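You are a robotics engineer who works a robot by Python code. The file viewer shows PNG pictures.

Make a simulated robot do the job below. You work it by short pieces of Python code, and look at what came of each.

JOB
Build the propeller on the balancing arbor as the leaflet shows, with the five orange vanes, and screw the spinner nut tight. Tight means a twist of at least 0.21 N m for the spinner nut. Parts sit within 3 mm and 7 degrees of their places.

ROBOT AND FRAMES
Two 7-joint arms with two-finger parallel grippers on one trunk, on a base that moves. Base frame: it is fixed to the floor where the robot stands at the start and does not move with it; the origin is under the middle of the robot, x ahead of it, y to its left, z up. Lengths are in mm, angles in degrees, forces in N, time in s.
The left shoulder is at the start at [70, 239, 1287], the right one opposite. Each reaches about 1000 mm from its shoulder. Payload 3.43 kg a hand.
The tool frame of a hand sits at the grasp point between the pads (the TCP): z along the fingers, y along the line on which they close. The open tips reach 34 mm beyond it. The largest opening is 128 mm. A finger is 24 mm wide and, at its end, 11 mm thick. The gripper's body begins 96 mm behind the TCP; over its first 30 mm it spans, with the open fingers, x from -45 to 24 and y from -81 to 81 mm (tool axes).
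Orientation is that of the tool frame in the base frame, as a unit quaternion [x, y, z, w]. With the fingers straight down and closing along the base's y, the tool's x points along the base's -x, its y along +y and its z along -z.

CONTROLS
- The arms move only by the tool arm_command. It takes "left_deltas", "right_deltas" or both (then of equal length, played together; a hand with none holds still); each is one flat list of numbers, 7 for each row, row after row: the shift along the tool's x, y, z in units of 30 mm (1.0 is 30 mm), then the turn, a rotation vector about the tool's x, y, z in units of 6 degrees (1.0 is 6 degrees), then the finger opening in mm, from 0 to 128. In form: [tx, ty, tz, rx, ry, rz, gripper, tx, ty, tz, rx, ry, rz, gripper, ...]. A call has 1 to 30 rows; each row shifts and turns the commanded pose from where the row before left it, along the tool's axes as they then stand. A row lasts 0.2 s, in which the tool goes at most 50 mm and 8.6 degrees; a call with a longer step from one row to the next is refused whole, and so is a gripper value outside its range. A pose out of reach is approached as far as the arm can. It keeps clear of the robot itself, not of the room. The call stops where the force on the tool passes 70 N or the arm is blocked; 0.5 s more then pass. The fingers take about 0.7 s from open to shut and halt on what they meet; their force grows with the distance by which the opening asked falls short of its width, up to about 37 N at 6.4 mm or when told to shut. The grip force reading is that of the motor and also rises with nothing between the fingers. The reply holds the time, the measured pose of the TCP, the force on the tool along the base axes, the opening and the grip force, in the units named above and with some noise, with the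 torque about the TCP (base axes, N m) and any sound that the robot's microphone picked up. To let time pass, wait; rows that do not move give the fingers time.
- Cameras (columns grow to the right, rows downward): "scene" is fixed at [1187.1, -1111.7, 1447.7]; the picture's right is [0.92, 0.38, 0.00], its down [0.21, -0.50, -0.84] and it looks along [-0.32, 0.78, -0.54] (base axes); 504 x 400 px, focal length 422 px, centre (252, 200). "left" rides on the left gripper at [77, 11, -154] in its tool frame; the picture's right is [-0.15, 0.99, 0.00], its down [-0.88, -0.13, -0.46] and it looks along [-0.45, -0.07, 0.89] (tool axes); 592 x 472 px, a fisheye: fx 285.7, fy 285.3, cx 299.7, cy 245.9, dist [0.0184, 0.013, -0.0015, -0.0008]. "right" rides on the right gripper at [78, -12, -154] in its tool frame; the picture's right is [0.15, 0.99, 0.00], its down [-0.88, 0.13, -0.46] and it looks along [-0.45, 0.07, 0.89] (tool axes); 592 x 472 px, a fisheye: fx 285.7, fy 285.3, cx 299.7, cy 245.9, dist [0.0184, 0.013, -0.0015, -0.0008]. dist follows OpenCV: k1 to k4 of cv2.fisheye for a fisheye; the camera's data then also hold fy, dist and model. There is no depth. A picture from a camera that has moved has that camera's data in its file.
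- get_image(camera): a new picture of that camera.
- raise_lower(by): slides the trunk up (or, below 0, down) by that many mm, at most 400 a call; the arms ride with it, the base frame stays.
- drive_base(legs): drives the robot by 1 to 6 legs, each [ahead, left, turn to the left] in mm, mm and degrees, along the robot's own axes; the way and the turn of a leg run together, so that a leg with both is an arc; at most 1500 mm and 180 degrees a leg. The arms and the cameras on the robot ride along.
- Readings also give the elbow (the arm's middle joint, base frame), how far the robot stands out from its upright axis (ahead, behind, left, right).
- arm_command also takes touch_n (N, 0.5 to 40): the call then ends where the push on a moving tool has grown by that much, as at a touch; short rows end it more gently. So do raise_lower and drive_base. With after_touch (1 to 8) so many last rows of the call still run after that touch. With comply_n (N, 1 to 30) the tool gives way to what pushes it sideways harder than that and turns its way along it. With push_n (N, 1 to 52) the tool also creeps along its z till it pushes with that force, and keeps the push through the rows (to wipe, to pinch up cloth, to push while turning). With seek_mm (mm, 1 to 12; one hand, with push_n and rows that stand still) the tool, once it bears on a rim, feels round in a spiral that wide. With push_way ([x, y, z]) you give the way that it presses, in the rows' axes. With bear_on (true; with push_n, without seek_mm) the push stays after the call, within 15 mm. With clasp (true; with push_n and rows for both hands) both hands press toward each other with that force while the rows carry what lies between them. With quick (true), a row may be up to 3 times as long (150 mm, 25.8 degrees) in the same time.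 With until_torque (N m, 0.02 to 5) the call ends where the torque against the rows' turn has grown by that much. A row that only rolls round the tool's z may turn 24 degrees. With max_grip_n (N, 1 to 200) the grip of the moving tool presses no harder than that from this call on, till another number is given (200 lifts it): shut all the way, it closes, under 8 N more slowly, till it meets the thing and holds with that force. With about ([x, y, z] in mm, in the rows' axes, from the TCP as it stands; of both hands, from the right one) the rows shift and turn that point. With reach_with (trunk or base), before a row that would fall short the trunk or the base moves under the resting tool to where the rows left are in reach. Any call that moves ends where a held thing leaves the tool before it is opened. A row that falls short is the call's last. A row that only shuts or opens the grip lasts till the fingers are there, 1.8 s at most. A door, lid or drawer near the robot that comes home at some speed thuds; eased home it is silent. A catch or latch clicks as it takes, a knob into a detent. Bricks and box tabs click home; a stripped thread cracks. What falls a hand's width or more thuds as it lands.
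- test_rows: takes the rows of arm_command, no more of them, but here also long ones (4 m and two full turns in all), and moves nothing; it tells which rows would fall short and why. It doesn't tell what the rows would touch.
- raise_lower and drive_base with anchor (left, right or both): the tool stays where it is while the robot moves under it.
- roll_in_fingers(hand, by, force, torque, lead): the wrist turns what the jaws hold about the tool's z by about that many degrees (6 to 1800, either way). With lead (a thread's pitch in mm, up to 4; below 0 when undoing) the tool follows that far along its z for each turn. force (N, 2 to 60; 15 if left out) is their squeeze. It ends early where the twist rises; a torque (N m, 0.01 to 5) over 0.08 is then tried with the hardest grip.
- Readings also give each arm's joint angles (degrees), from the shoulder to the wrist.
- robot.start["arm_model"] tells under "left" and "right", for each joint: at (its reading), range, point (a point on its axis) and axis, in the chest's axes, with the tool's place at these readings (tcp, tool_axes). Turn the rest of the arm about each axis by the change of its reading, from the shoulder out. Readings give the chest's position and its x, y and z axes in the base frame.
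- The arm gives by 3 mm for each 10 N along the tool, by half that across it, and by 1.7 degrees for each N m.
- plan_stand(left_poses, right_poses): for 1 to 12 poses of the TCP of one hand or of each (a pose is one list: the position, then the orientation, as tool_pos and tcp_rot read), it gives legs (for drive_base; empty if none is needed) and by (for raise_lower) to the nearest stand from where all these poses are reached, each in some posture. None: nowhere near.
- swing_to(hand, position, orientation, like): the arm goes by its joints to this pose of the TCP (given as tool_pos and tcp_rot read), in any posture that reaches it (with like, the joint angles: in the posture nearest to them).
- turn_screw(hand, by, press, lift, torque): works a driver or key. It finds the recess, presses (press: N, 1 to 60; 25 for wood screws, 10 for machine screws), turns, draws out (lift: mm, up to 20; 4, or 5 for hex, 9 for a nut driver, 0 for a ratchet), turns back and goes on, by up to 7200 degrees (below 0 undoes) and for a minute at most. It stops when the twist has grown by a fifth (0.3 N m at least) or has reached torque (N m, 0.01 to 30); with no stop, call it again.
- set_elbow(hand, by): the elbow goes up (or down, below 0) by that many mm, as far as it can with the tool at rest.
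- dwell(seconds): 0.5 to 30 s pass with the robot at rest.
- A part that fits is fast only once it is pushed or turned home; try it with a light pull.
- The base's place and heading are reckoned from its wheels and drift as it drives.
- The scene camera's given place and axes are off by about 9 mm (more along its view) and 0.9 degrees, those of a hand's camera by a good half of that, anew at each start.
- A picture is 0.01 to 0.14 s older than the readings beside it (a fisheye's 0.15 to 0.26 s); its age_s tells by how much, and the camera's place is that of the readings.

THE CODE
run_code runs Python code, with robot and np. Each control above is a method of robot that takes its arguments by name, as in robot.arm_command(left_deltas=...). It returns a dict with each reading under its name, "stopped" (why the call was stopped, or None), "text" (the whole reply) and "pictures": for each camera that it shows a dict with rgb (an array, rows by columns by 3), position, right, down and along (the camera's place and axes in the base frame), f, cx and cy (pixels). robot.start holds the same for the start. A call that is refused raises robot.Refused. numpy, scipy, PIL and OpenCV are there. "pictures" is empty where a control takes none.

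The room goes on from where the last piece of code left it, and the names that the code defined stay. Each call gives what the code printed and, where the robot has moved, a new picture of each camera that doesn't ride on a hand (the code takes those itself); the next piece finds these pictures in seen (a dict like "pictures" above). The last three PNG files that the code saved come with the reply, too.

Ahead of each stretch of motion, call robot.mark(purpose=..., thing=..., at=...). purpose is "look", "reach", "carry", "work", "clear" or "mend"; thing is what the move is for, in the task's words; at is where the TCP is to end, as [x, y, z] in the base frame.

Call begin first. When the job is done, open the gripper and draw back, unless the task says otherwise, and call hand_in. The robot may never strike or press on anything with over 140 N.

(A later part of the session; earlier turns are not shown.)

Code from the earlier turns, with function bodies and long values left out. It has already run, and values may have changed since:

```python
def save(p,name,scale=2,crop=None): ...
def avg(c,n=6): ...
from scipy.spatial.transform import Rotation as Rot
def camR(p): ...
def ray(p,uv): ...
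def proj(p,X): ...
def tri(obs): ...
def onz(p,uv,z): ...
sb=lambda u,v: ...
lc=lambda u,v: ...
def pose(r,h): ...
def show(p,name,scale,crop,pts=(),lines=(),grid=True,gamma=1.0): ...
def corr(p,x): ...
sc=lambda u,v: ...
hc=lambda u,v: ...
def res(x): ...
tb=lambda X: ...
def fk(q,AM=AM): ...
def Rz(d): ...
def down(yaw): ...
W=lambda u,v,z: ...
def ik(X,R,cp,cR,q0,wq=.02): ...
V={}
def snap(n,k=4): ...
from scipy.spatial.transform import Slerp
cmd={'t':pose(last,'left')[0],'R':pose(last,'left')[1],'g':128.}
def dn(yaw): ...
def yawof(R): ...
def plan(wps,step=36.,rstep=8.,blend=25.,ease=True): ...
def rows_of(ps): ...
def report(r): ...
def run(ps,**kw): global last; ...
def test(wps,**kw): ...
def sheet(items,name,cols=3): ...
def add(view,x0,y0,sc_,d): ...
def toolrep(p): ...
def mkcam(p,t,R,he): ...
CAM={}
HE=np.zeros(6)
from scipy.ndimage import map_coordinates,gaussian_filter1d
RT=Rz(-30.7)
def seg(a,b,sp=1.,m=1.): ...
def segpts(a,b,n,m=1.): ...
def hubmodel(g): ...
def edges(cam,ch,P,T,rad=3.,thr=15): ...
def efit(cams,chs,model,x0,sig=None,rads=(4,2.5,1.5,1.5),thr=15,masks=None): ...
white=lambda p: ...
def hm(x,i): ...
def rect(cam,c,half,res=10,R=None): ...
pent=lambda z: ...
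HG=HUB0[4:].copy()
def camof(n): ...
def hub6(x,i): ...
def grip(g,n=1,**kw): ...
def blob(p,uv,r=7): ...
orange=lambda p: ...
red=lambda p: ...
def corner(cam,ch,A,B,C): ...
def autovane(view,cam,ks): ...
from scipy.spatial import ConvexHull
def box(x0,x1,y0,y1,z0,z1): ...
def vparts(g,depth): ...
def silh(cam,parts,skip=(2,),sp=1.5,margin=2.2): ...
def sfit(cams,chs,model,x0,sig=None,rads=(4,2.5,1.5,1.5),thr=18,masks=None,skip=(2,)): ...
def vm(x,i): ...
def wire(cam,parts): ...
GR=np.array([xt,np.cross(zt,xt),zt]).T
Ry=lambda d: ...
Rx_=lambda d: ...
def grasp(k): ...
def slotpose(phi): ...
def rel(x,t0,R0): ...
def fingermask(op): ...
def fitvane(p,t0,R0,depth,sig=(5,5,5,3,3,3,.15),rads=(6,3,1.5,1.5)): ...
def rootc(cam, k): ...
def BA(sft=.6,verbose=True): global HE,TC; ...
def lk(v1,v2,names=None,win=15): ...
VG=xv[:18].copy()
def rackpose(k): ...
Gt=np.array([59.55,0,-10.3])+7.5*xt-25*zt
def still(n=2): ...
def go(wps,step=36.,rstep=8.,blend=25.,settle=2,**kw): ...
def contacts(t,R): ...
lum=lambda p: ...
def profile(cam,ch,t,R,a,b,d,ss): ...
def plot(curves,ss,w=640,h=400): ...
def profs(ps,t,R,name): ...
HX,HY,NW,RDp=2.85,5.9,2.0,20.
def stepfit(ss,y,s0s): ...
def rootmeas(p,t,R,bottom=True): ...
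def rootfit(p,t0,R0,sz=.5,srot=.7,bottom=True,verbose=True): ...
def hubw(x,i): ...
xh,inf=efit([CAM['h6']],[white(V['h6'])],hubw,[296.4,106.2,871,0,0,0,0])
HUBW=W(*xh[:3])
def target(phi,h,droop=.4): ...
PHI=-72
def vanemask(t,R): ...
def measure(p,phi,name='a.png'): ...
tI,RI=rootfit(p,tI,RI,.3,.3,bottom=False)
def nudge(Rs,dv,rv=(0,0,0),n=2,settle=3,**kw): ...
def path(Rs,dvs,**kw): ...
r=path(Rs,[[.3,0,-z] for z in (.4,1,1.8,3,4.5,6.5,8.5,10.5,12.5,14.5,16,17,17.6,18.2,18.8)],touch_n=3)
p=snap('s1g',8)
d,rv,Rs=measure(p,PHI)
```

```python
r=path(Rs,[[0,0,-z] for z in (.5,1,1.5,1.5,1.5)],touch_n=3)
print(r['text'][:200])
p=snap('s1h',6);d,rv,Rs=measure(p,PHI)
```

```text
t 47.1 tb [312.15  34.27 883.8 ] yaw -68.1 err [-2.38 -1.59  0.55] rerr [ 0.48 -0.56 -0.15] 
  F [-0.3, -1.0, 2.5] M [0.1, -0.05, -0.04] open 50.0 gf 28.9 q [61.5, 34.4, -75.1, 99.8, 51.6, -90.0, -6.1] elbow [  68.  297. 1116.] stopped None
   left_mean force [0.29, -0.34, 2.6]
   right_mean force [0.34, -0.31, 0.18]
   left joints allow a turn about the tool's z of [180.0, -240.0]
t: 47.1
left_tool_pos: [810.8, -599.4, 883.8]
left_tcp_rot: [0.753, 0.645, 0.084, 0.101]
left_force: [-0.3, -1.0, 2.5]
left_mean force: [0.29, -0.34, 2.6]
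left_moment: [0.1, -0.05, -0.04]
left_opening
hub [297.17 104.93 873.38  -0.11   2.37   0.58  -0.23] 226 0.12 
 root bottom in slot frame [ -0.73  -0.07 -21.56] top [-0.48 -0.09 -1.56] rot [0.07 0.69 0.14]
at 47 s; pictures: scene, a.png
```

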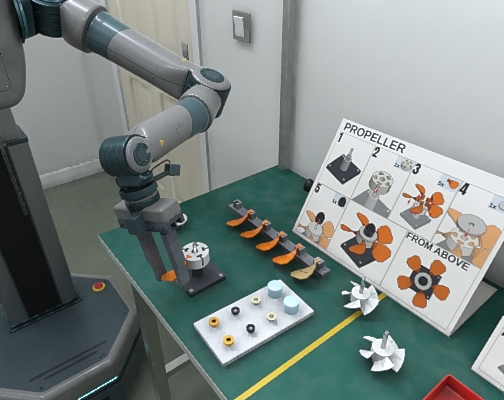

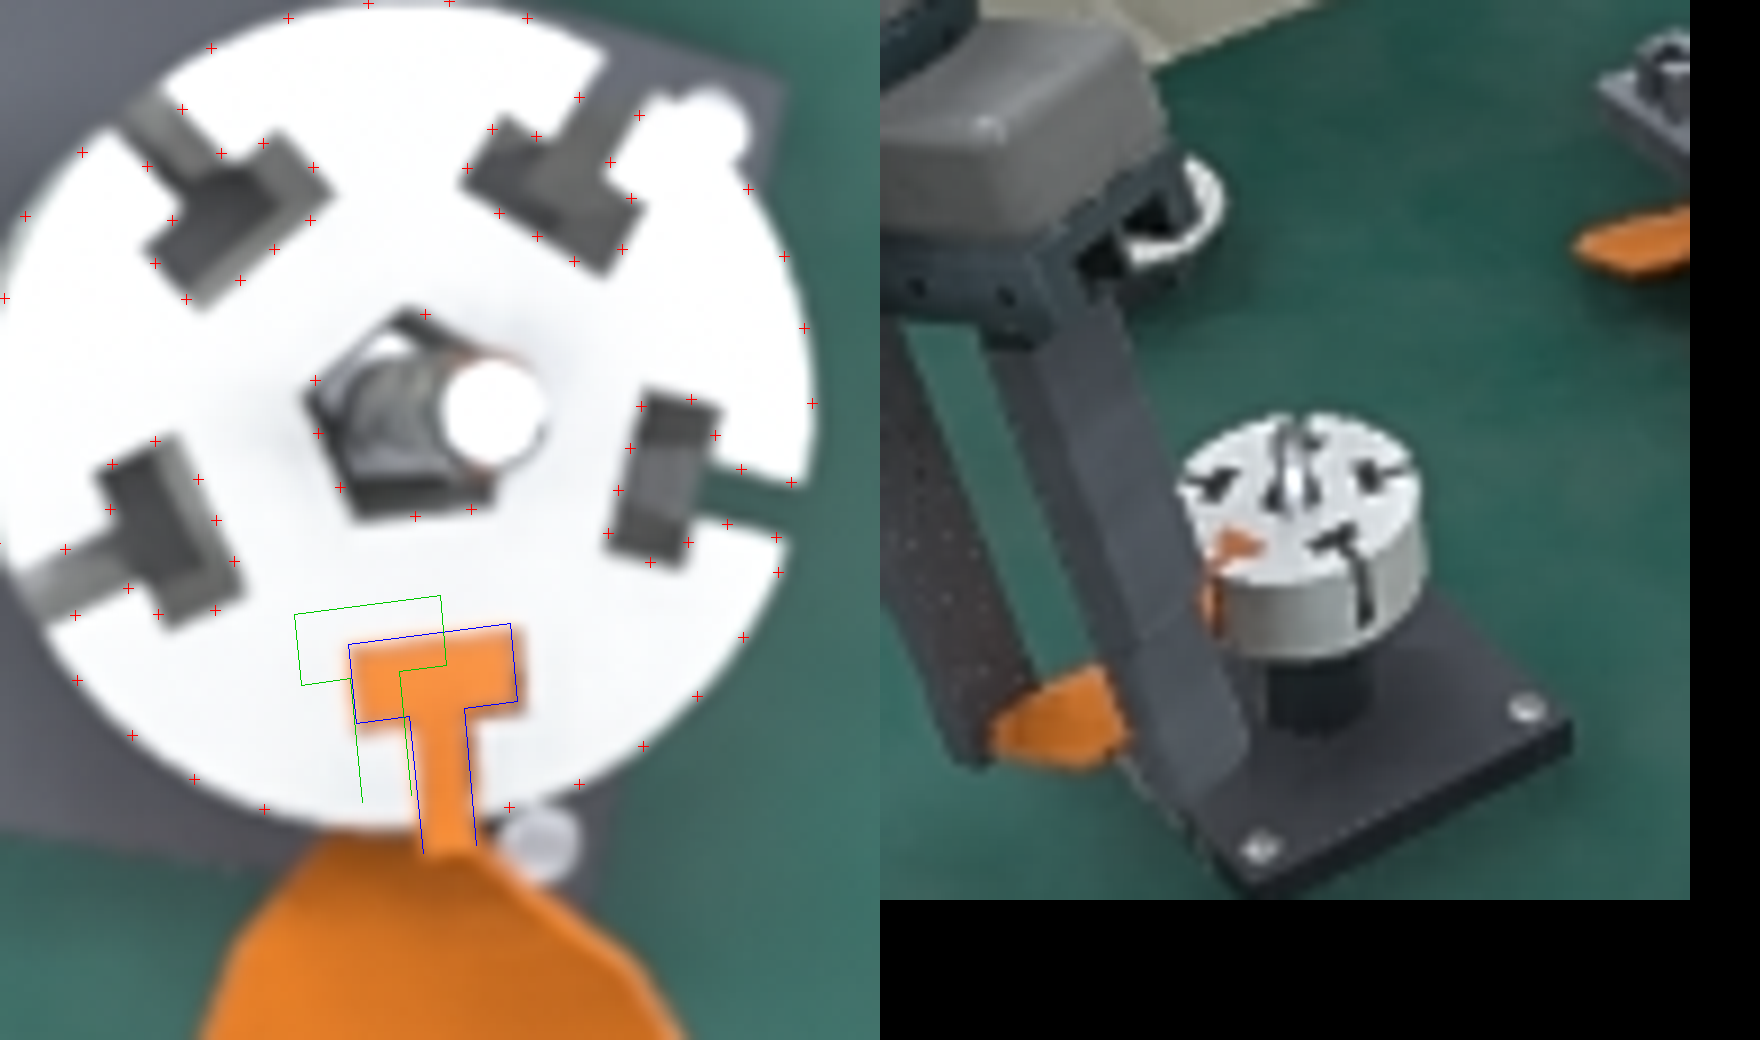

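```python
def mid(R0,R1,f,dyaw=None):
    # interpolate with a given total turn about the vertical
    if dyaw is None: return Slerp([0,1],Rot.from_matrix([R0,R1]))(f).as_matrix()
    return Rz(dyaw*f)@Slerp([0,1],Rot.from_matrix([R0,Rz(-dyaw)@R1]))(f).as_matrix()
def to_rack(k,phi,off):
    t0,R0=cmd['t'].copy(),cmd['R'].copy()
    robot.mark(purpose='clear',thing='orange vane',at=(t0-60*R0[:,2]).tolist())
    grip(62)
    snap('rel%d'%(k-1),3)
    t,R=grasp(k);robot.mark(purpose='reach',thing='orange vane',at=t.tolist());t=t-off
    a=t0-62*R0[:,2];b=t-75*R[:,2];dy=-90-phi
    wps=[(t0-30*R0[:,2],R0,62),(a,R0,62)]+[(a*(1-f)+b*f+[0,0,16],mid(R0,R,f,dy),62) for f in (.33,.66)]+[(b,R,62),(t-30*R[:,2],R,62)]
    ps=plan(wps,step=32,blend=14)+[(t-h*R[:,2],R,62.) for h in (22,18)]
    r=run(ps)
    if r['stopped'] or np.linalg.norm(pose(r,'left')[0]-cmd['t']-off)>3.5: print('CHECK');return
    r=run([(t-h*R[:,2],R,62.) for h in (13,8,4,1,0,0,0)],touch_n=4)
    return look_grasp(k)
def look_grasp(k):
    p=snap('g%dc'%k,6);tt,RR=toolrep(p);tv,Rv=rackpose(k)
    t1,R1,inf=fitvane(p,RR.T@(tv-tt),RR.T@Rv,2,sig=(3,3,.1,.05,.05,3,.3));print(inf['x'],inf['n'],inf['rms']);contacts(t1,R1)
    dl=t1+R1@[59.55,0,-10.3]-[-7.5,0,25];print('shift wanted (tool)',dl,'rot',np.degrees(Rot.from_matrix(R1@GR).as_rotvec()))
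    sheet([(p,5,(200,120,400,300),(),wire(TC,inf['parts'])),(p['S'],6,(150,170,310,310))],'a.png',2)
    return dl
dl=to_rack(2,PHI,np.array([-1,-1.2,-.6]))
```

```text
t 47.7 tb [313.94  36.15 882.3 ] yaw -68.1 err [ 0.12 -0.89 -0.95] rerr [ 0.52 -0.08 -0.16] 
  F [-0.1, 0.4, 0.0] M [-0.02, -0.01, 0.04] open 62.0 gf 0.0 q [61.4, 34.4, -74.9, 99.5, 52.1, -89.8, -6.4] elbow [  68.  297. 1116.] stopped None
   left_mean force [0.24, -0.23, 1.26]
   right_mean force [0.0, 0.2, -0.15]
   left joints allow a turn about the tool's z of [180.0, -240.0]
t 51.9 tb [194.76 273.69 861.1 ] yaw -86.8 err [-0.72 -0.23 -0.97] rerr [ 0.02 -0.22 -0.15] 
  F [-0.8, -0.5, 0.0] M [0.03, 0.01, -0.01] open 62.0 gf 0.1 q [50.2, 70.5, -73.8, 115.0, 55.1, -66.3, -36.4] elbow [-122.  478. 1183.] stopped None
   left joints allow a turn about the tool's z of [140.0, -270.0]
t 53.4 tb [199.18 272.71 844.4 ] yaw -86.8 err [-1.92 -1.18 -0.38] rerr [ 0.02 -0.22 -0.15] 
  F [0.3, 0.7, 1.6] M [0.01, 0.02, -0.02] open 62.0 gf 0.1 q [49.1, 69.2, -74.2, 112.8, 54.0, -64.8, -36.8] elbow [-116.  473. 1170.] stopped None
   left_mean force [0.08, -0.5, 0.79]
   right_mean force [-0.26, -0.37, 0.08]
   left joints allow a turn about the tool's z of [140.0, -310.0]
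[-0.44 -0.83 -0.38  0.06 -0.   -0.08  0.01] 209 0.1263750229818176
l2,u2,l3,u3 in tool [[12.3, -23.9, 32.4], [8.9, 25.5, 20.0], [-5.8, -26.6, 29.6], [-9.4, 25.7, 22.7]]
shift wanted (tool) [-0.08 -0.45  1.13] rot [ 0.03 -0.09 -0.02]
at 53 s; pictures: scene, a.png
```

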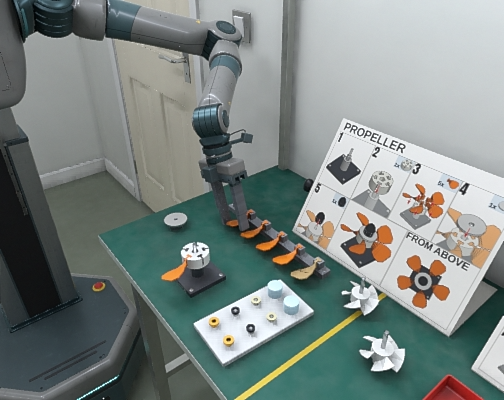

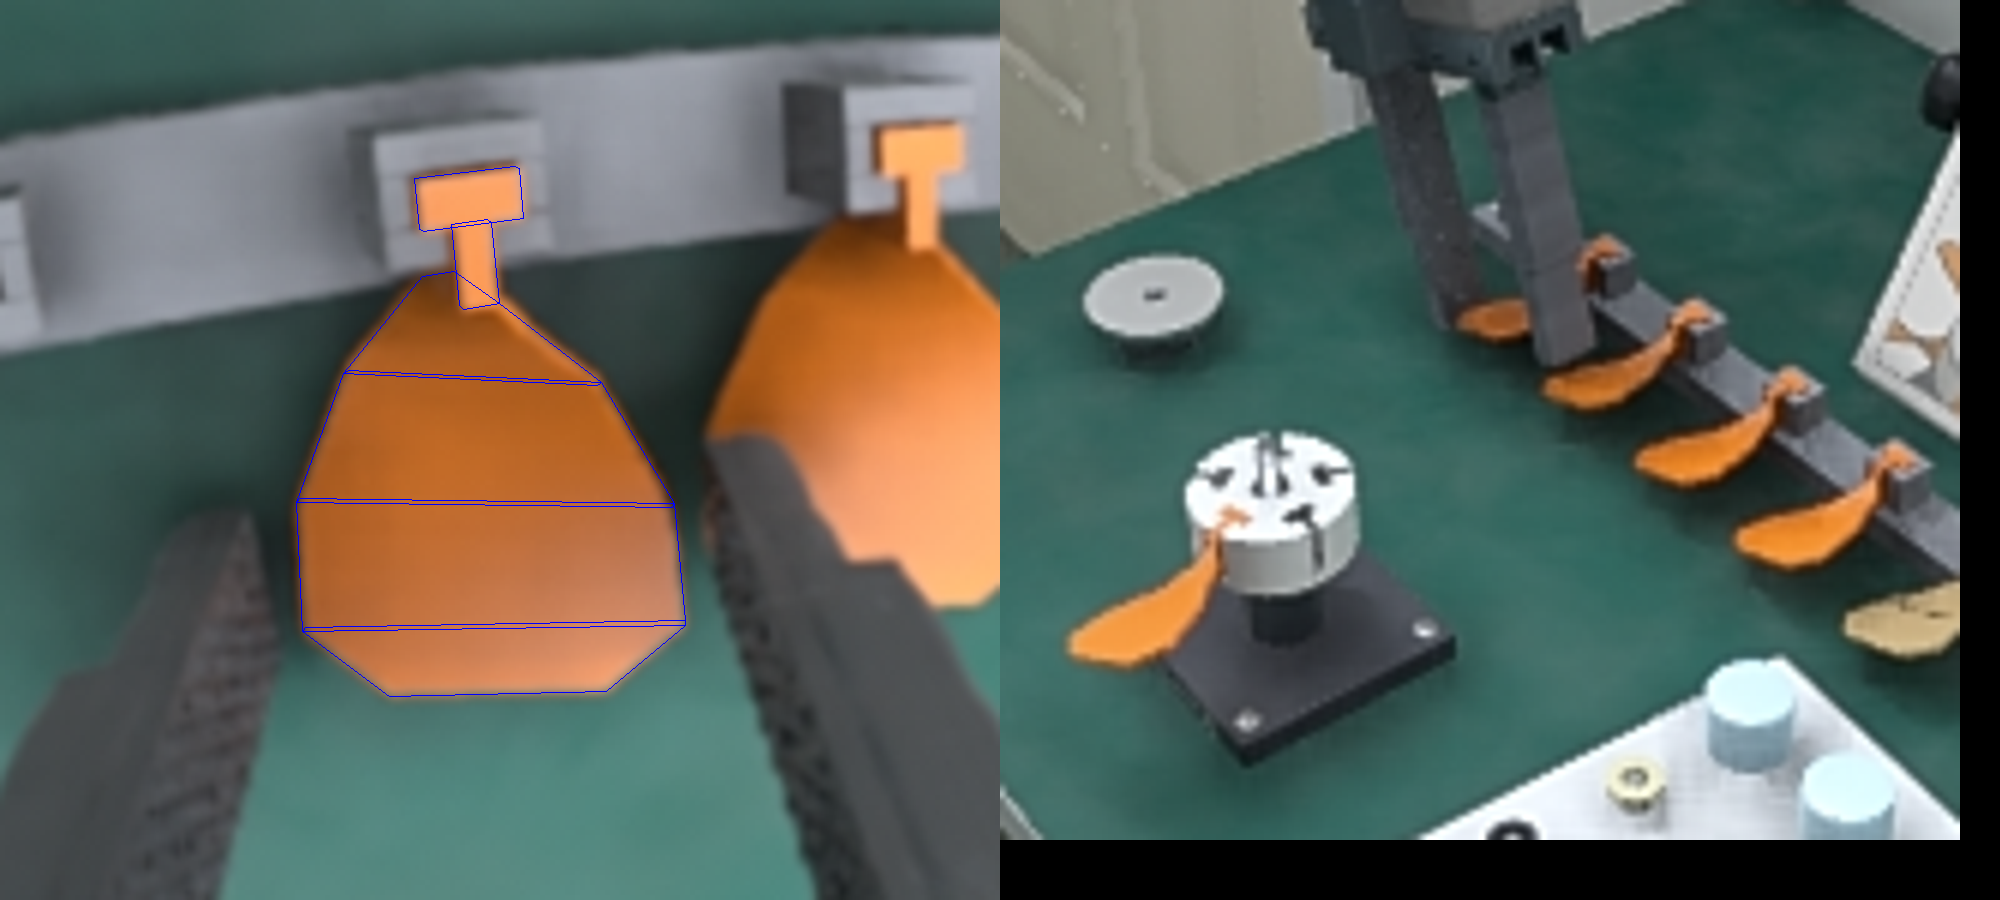

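```python
def pick(k,phi,dl):
    global tI,RI
    t=cmd['t']+cmd['R']@np.array(dl,float)
    r=run(([(t,cmd['R'],57.)] if np.linalg.norm(dl)>0 else [])+[(t,cmd['R'],0.)]*2,max_grip_n=30)
    if not 48<r['left_opening']<52: print('CHECK grip');return
    p=snap('g%dd'%k,4);tt,RR=toolrep(p);tv,Rv=rackpose(k)
    tp,Rp,inf=fitvane(p,RR.T@(tv-tt),RR.T@Rv@Rx_(.5),2,sig=(3,3,.05,.03,.03,3,.3));print(inf['x'])
    ts,Rs_=slotpose(phi);robot.mark(purpose='carry',thing='orange vane',at=(ts+Rs_@Gt).tolist())
    r=go([(cmd['t']+[0,0,28],None)],step=4.5,settle=0,touch_n=7)
    p=snap('g%de'%k,8);tI,RI=rootfit(p,tp,Rp);rootfit(p,tp,Rp,3,3);print(tI,tI+RI@[0,0,-20])
    sheet([(p,5,(225,120,375,280),(),wire(TC,[tI+P@RI.T for P in vparts(VG,20)])),(p['S'],6,(170,160,330,300))],'a.png',2)
def carry_plan(phi,off,h=3.):
    t,R=target(phi,h);t=t-off;t0,R0=cmd['t'],cmd['R'];dy=phi+90
    B0=t0+R0@tI;B1=t+R@tI;wps=[]
    for f,z in ((0,905),(.25,945),(.5,950),(.75,948),(1,936)):
        Rm=mid(R0,R,f,dy);tm=t0*(1-f)+t*f;tm[2]=z-(Rm@tI)[2];wps.append((tm,Rm))
    ps=plan(wps+[(t+[0,0,14],R)],step=30,rstep=8.3,blend=16)
    return ps+[(t+[0,0,h_],R,0.) for h_ in (7,2.5,0,0,0)]
PHI=-216
pick(2,PHI,[0,0,0])
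for ph in (-216,144,72):
    ps=carry_plan(ph,np.array([-1.4,-1.3,-1]));print(ph,len(ps),robot.test_rows(left_deltas=rows_of(ps[::2]+[ps[-1]]))['text'])
```

```text
t 54.6 tb [200.44 273.34 843.3 ] yaw -86.7 err [-0.52 -1.28 -1.48] rerr [ 0.09  0.11 -0.06] 
  F [-1.2, -2.0, -0.1] M [-0.02, 0.04, 0.01] open 50.3 gf 28.7 q [49.1, 69.1, -74.2, 112.5, 54.3, -64.8, -36.9] elbow [-115.  469. 1171.] stopped None
   left_mean force [-0.4, -0.46, 0.33]
   right_mean force [0.03, -0.02, 0.09]
   left joints allow a turn about the tool's z of [140.0, -310.0]
[-1.01 -0.27  0.    0.02 -0.33  0.41  0.01]
t 56.8 tb [202.07 273.14 871.4 ] yaw -86.7 err [ 0.78 -2.28 -1.38] rerr [ 0.15 -0.25  0.03] 
  F [0.8, 0.8, 0.7] M [0.0, 0.0, 0.01] open 50.3 gf 28.9 q [51.0, 70.3, -72.9, 115.0, 56.1, -67.7, -37.1] elbow [-118.  476. 1185.] stopped None
   left joints allow a turn about the tool's z of [140.0, -260.0]
rootfit [-0.14 -0.07  0.05  0.82 -0.29 -0.3  -0.23] res px [ 0.05 -0.13 -0.22  0.16  0.17 -0.2  -0.01  0.14]
rootfit [-0.14 -0.07  0.05  0.99 -0.31 -0.32 -0.22] res px [ 0.04 -0.12 -0.2   0.17  0.17 -0.22 -0.04  0.01]
[52.59  6.37 14.32] [52.73  1.35 33.68]
-216 24 every row is in reach
144 37 left hand would fall short: row 16, 17, 18, 19, 20 (row 16: joint 3, 7 at its end (1 is at the shoulder); short by 3.0 mm and 3.0 degrees; another posture of the arm reaches the last pose; with reach_with the robot looks for a place from which the rows are in reach)
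72 28 every row is in reach
at 57 s; pictures: scene, a.png
```

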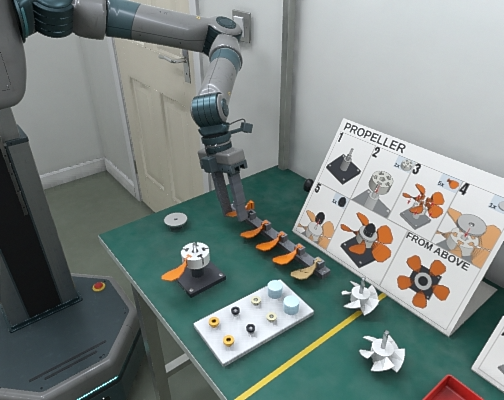

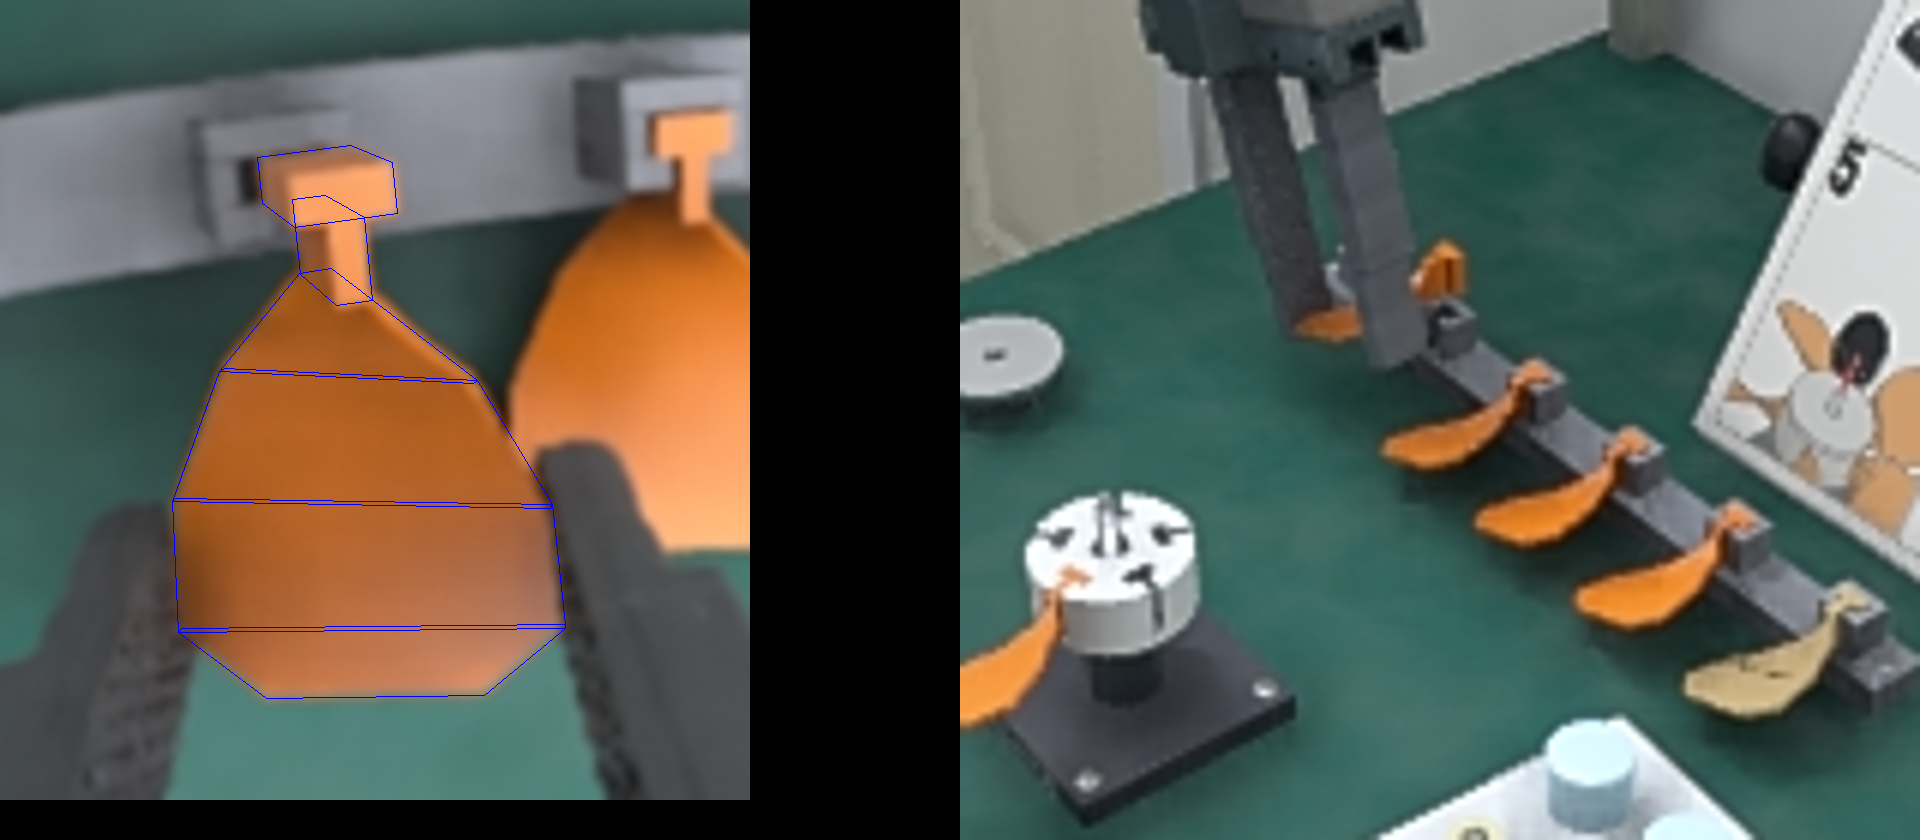

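```python
def measure(p,phi,name='a.png'):
    tt,RR=toolrep(p);c=mkcam(p,tt,RR,HE);vmk=vanemask(tI,RI);Or=orange(p)
    Hs=ConvexHull(proj(c,[HUBW+[5*np.cos(a),5*np.sin(a),z] for a in np.arange(0,6.28,.5) for z in (-3,22)]))
    def mk(e,n):
        q=e-2.5*n-.5
        return vmk(e,n)&((e@Hs.equations[:,:2].T+Hs.equations[:,2]).max(1)>1)&(map_coordinates(Or,[q[:,1],q[:,0]],order=1)<35)
    x,inf=efit([c],[lum(p)],hubw,[*xh[:4],0,0,-.1],sig=[3,3,.7,2,1,1,.3],masks=[mk],rads=(5,3,2,1.5))
    R=RT@Rot.from_rotvec(np.radians([x[4],x[5],0])).as_matrix()@Rz(phi+x[3]);so=W(*x[:3])+R@[(HG[1]+HG[2])/2,0,0]
    d=R.T@(tt+RR@(tI+RI@[0,0,-20])-so);rv=np.degrees(Rot.from_matrix(R.T@RR@RI).as_rotvec())
    print('hub',x,inf['n'],'%.2f'%inf['rms'],'\n root bottom in slot frame',d,'top',R.T@(tt+RR@tI-so),'rot',rv)
    u=proj(c,so)[0];cr=(u[0]-55,u[1]-85,u[0]+55,u[1]+45);us=proj(CAM['S'],HUBW)[0]
    sheet([(p,8,cr,inf['E'][0][0][inf['E'][0][2]][::3],[(proj(TC,tI+np.array([(13,-NW,z),(HX,-NW,z),(HX,-HY,z),(-HX,-HY,z),(-HX,HY,z),(HX,HY,z),(HX,NW,z),(13,NW,z)])@RI.T),k) for z,k in ((0,1),(-20,3))]),(p['S'],9,(us[0]-45,us[1]-55,us[0]+45,us[1]+45))],name,2)
    return d,rv,R
HUBW=W(296.7,105.9,871.8)
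ps=carry_plan(PHI,np.array([-1,-1.5,-1]))
tx=robot.test_rows(left_deltas=rows_of(ps+[(ps[-1][0]-[0,0,z],ps[-1][1],0.) for z in (8,16,26)]))['text'];print(tx)
if tx.startswith('every'):
    r=run(ps)
    p=snap('s2a',8);tI,RI=rootfit(p,tI,RI,.3,.3,bottom=False);d,rv,Rs=measure(p,PHI)
```

```text
every row is in reach
t 61.9 tb [243.46 151.53 906.6 ] yaw 147.9 err [-0.82 -3.39 -1.48] rerr [ 0.04 -0.18  0.09] 
  F [0.4, 0.6, -0.5] M [-0.02, 0.01, 0.04] open 50.3 gf 28.4 q [65.7, 52.7, -76.9, 95.7, 89.1, -82.4, -171.3] elbow [   1.  405. 1175.] stopped None
   left_mean force [-0.33, 0.17, 0.17]
   right_mean force [0.25, -0.15, 0.12]
   left joints allow a turn about the tool's z of [0.0, -340.0]
rootfit [-0.33 -0.2   0.08  0.02 -0.26  0.14 -0.25] res px [ 0.07  0.   -0.12 -0.13  0.27]
hub [295.21 105.9  872.39  -0.15  -0.64   0.19  -0.08] 224 0.19 
 root bottom in slot frame [-3.35 -0.91  2.94] top [-3.36 -0.64 22.94] rot [-0.78 -0.03  0.53]
at 62 s; pictures: scene, a.png
```

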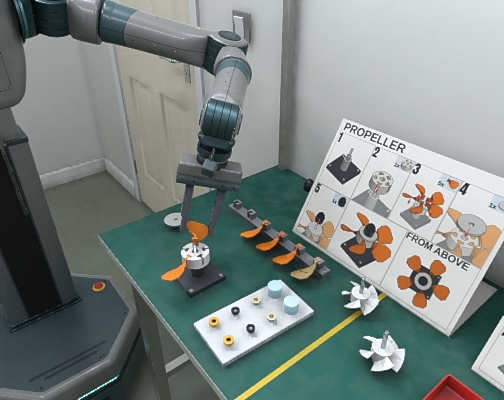

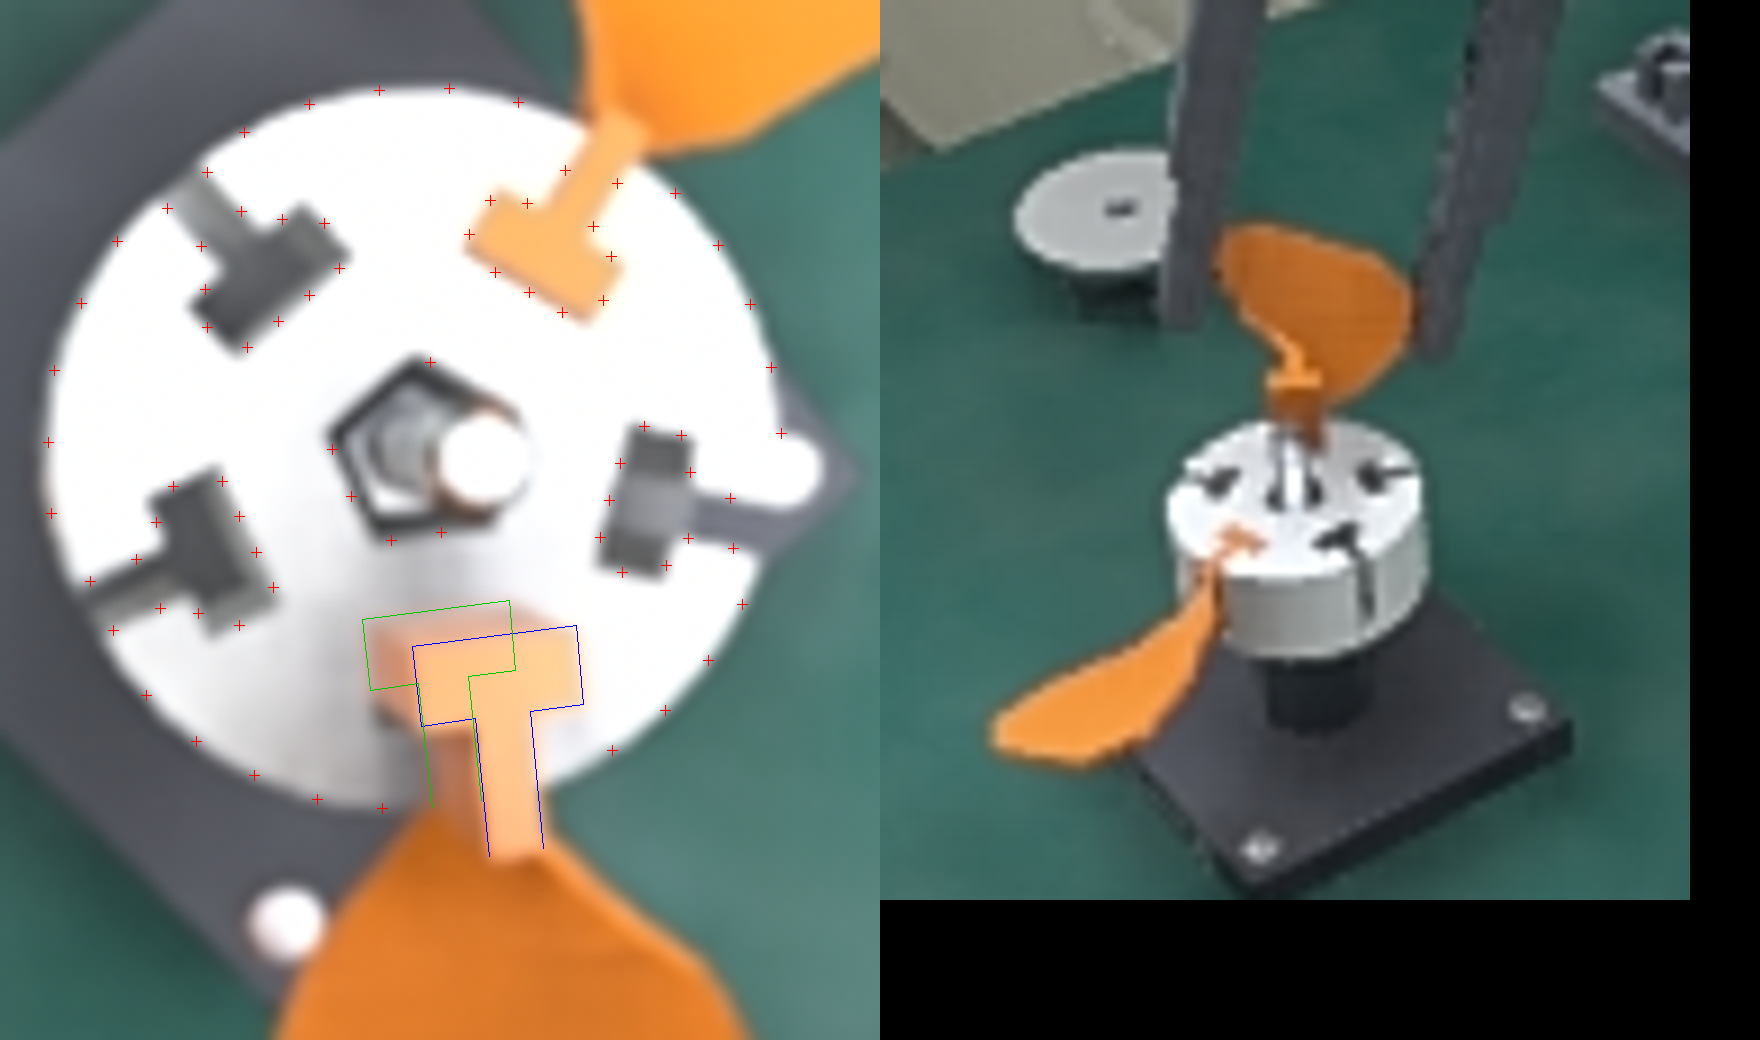

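```python
tI,RI=rootfit(V['g2e'],tI,RI)
d,rv,Rs=measure(p,PHI)
r=nudge(Rs,[-d[0],-d[1],-(d[2]-1)],[.3,0,0],n=2)
p=snap('s2b',8);d,rv,Rs=measure(p,PHI)
```

```text
rootfit [ 0.31  0.18 -0.03  0.13  0.23 -0.17 -0.24] res px [ 0.03 -0.11 -0.2   0.16  0.18 -0.2  -0.08  0.07]
hub [295.21 105.9  872.39  -0.15  -0.64   0.19  -0.08] 224 0.19 
 root bottom in slot frame [-3.12 -0.68  2.9 ] top [-3.05 -0.45 22.9 ] rot [-0.65  0.2   0.36]
t 62.9 tb [239.93 153.16 905.4 ] yaw 147.8 err [-1.31 -2.85 -0.74] rerr [ 0.14 -0.45  0.04] 
  F [-0.1, 0.0, 0.6] M [0.01, 0.02, 0.01] open 50.3 gf 28.8 q [65.5, 53.1, -76.9, 96.3, 89.1, -82.3, -171.1] elbow [  -1.  406. 1177.] stopped None
   left_mean force [0.11, 0.11, 0.0]
   right_mean force [-0.21, -0.07, 0.06]
   left joints allow a turn about the tool's z of [0.0, -340.0]
hub [295.26 106.26 872.04  -0.15  -0.6    0.12  -0.1 ] 224 0.15 
 root bottom in slot frame [0.24 0.94 1.44] top [ 0.29  1.12 21.44] rot [-0.52  0.16  0.35]
at 63 s; pictures: scene, a.png
```

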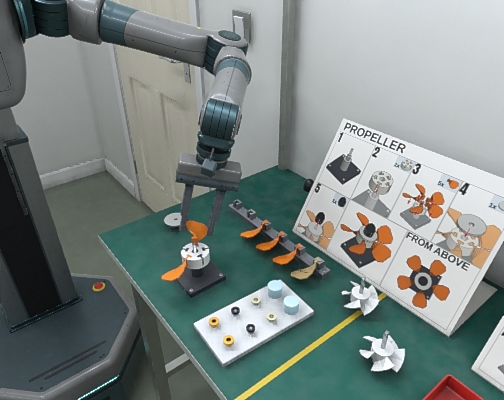

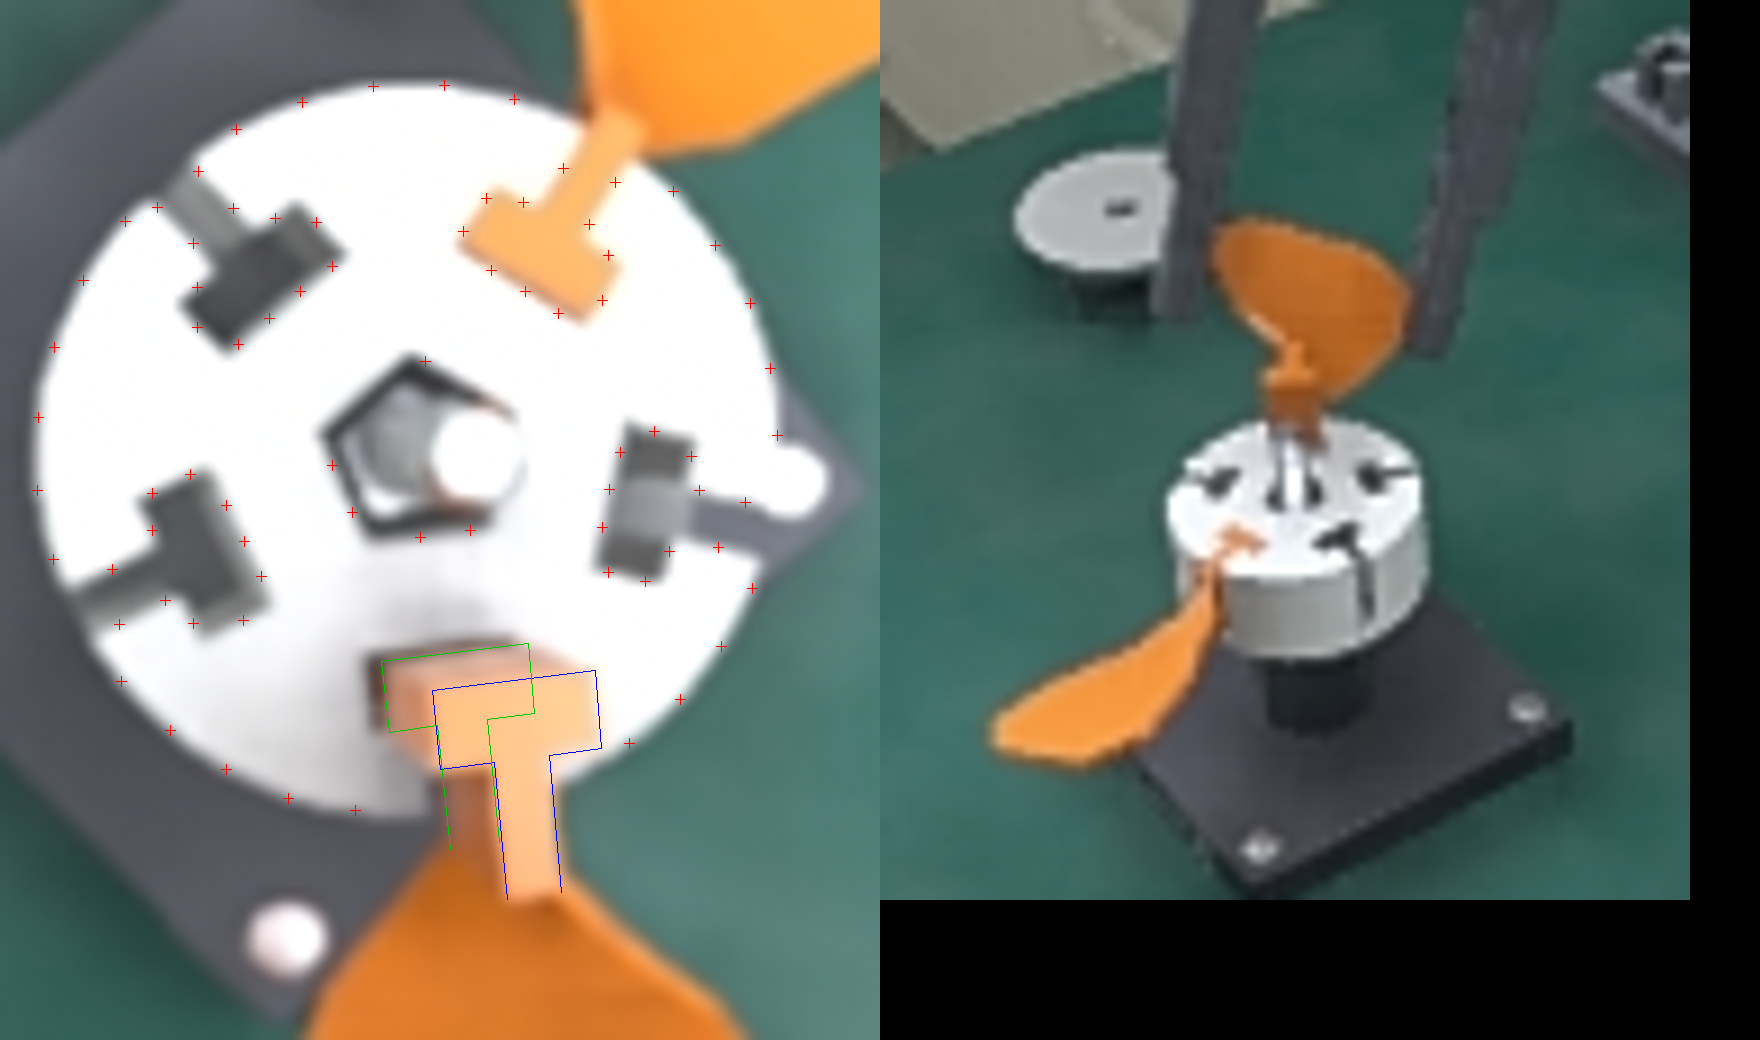

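```python
def insert(k,phi,Rs,dxy,h):
    global d,rv
    zs=np.linspace(0,h+3,7)[1:]
    r=path(Rs,[[*dxy,-.1]]+[[*dxy,-z] for z in zs],touch_n=2.5)
    p=snap('s%dc'%k,6);d,rv,R_=measure(p,phi)
    if r['stopped'] or r['left_force'][2]>1.6 or d[2]>-1.9 or abs(d[:2]).max()>1.0: print('NOT IN?');return False
    rem=20+d[2]-.1
    zs=np.r_[np.linspace(0,rem-2,7)[1:],rem-.8,rem,rem,rem]
    r=path(Rs,[[-.4*d[0],-.4*d[1],-z] for z in zs],touch_n=3)
    p=snap('s%dd'%k,6);d,rv,R_=measure(p,phi)
    return True
Rs=RT@Rz(PHI)
insert(2,PHI,Rs,[-.15,-.6],1.4)
```

```text
t 64.8 tb [240.2  155.65 901.2 ] yaw 147.7 err [-0.42 -0.95 -0.54] rerr [-0.02 -0.5  -0.04] 
  F [0.3, -0.5, 0.6] M [-0.02, -0.01, -0.01] open 50.3 gf 29.0 q [65.1, 53.1, -76.9, 95.8, 88.8, -81.9, -171.6] elbow [  -1.  407. 1177.] stopped None
   left joints allow a turn about the tool's z of [0.0, -340.0]
hub [295.08 107.71 871.79  -0.15  -0.51   0.17  -0.03] 227 0.19 
 root bottom in slot frame [ 0.41 -0.29 -3.1 ] top [ 0.52 -0.11 16.9 ] rot [-0.51  0.29  0.29]
t 66.8 tb [240.34 153.64 887.6 ] yaw 147.7 err [-1.28 -2.55  2.66] rerr [-0.02 -0.5  -0.04] 
  F [1.0, -0.9, -1.1] M [-0.03, 0.01, 0.0] open 50.3 gf 28.9 q [66.7, 53.0, -81.3, 95.1, 89.5, -78.7, -171.9] elbow [   3.  405. 1178.] stopped stopped in row 8 (left hand): the force on the tool changed by as much as was asked; the commanded pose now lies on the row's line, as far along as the tool got
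   left joints allow a turn about the tool's z of [0.0, -340.0]
   stopped in row 8 (left hand) the force on the tool changed by as much as was asked; the commanded pose now lies on the row's line, as far along as the tool got
hub [295.01 106.26 873.09  -0.04  -0.13   0.22  -0.1 ] 226 0.17 
 root bottom in slot frame [  0.14   0.2  -17.41] top [0.36 0.28 2.58] rot [-0.23  0.62  0.13]
at 67 s; pictures: scene, a.png
```

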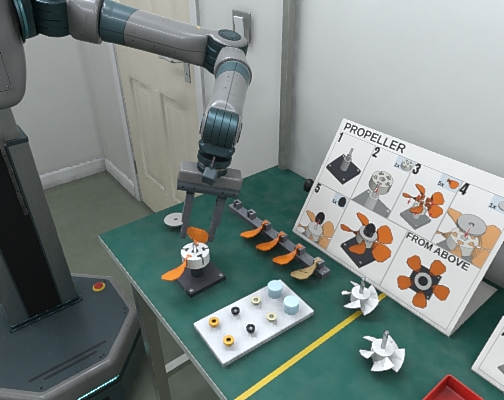

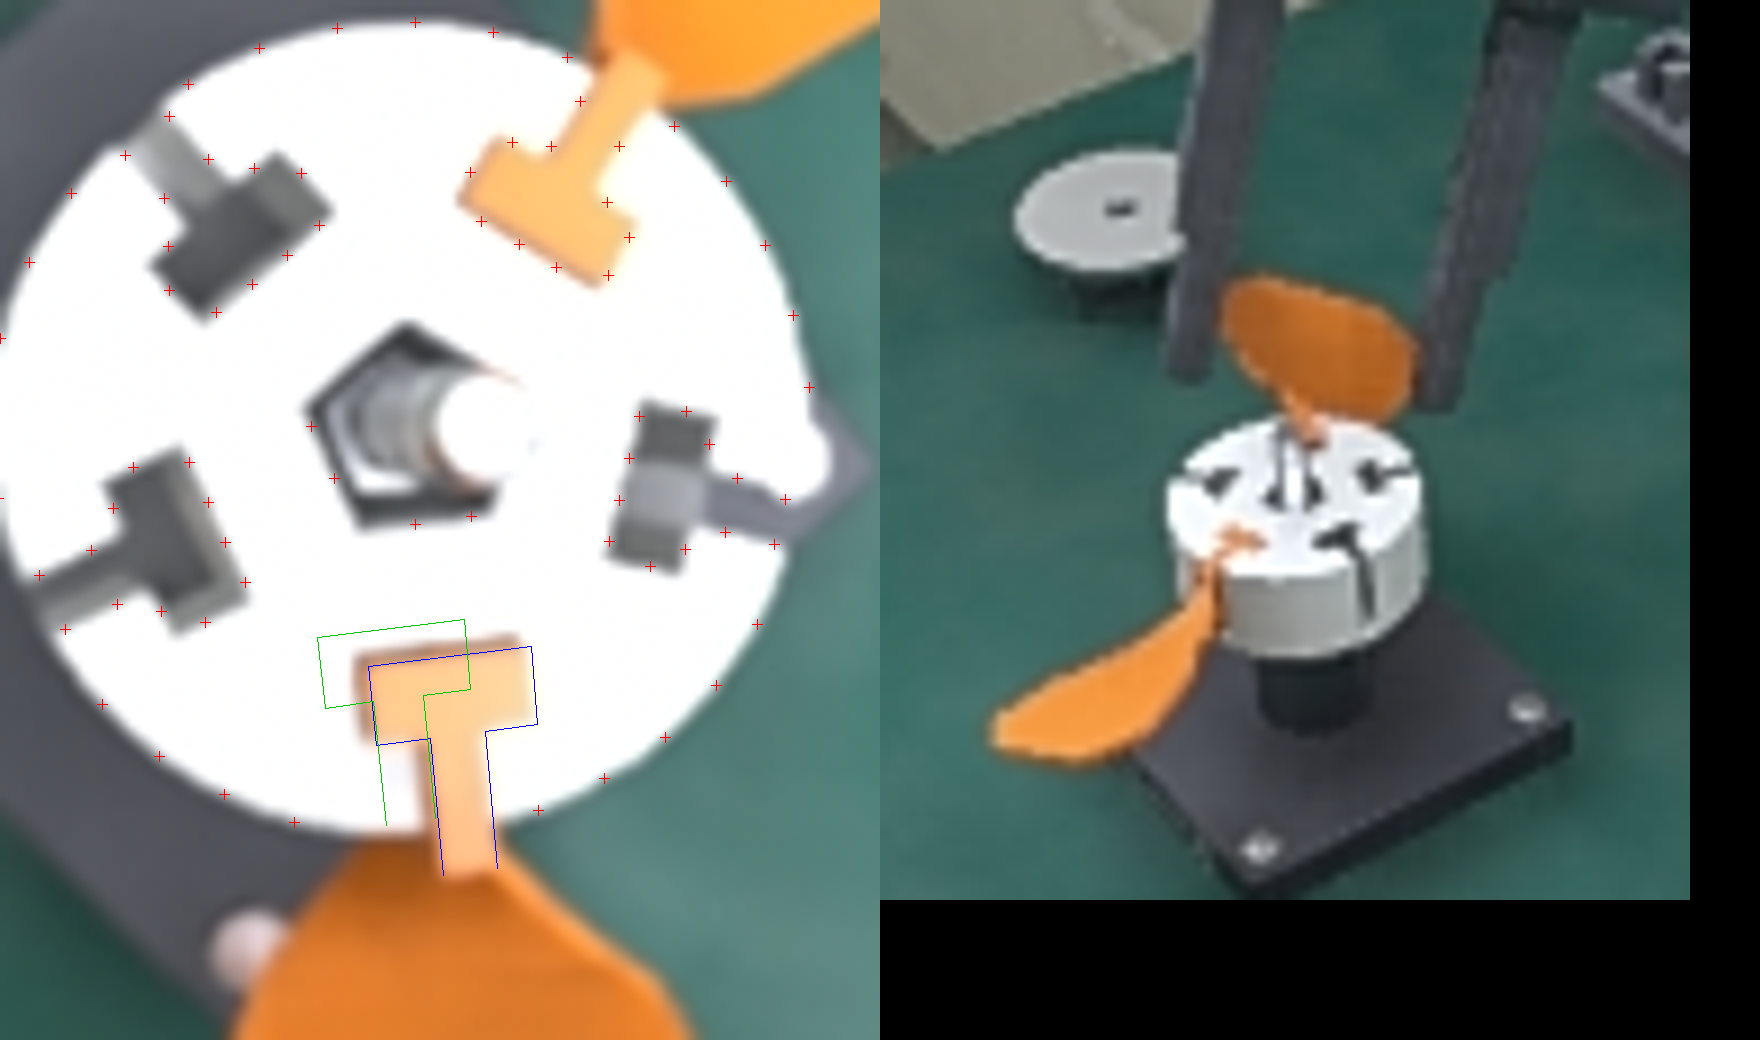

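```python
cmd['t']=cmd['t']+[0,0,3.2]
r=path(Rs,[[0,0,-z] for z in (.7,1.5,2.3,3,3.5,3.5,3.5)],touch_n=4.5)
p=snap('s2e',6);d,rv,R_=measure(p,PHI)
```

```text
t 68.4 tb [239.69 153.37 885.5 ] yaw 148.0 err [-1.98 -2.45  0.86] rerr [-0.05 -0.58  0.23] 
  F [2.5, -1.9, 0.7] M [-0.11, -0.05, 0.02] open 50.3 gf 28.2 q [66.5, 53.1, -81.2, 95.3, 89.4, -78.4, -171.9] elbow [   0.  405. 1176.] stopped None
   left_mean force [1.52, -1.89, 1.05]
   right_mean force [-0.31, 0.67, 0.24]
   left joints allow a turn about the tool's z of [0.0, -340.0]
hub [295.27 107.3  872.35   0.17  -0.17   0.1   -0.14] 226 0.18 
 root bottom in slot frame [  0.19   0.35 -17.99] top [0.41 0.42 2.01] rot [-0.21  0.64  0.09]
at 68 s; pictures: scene, a.png
```

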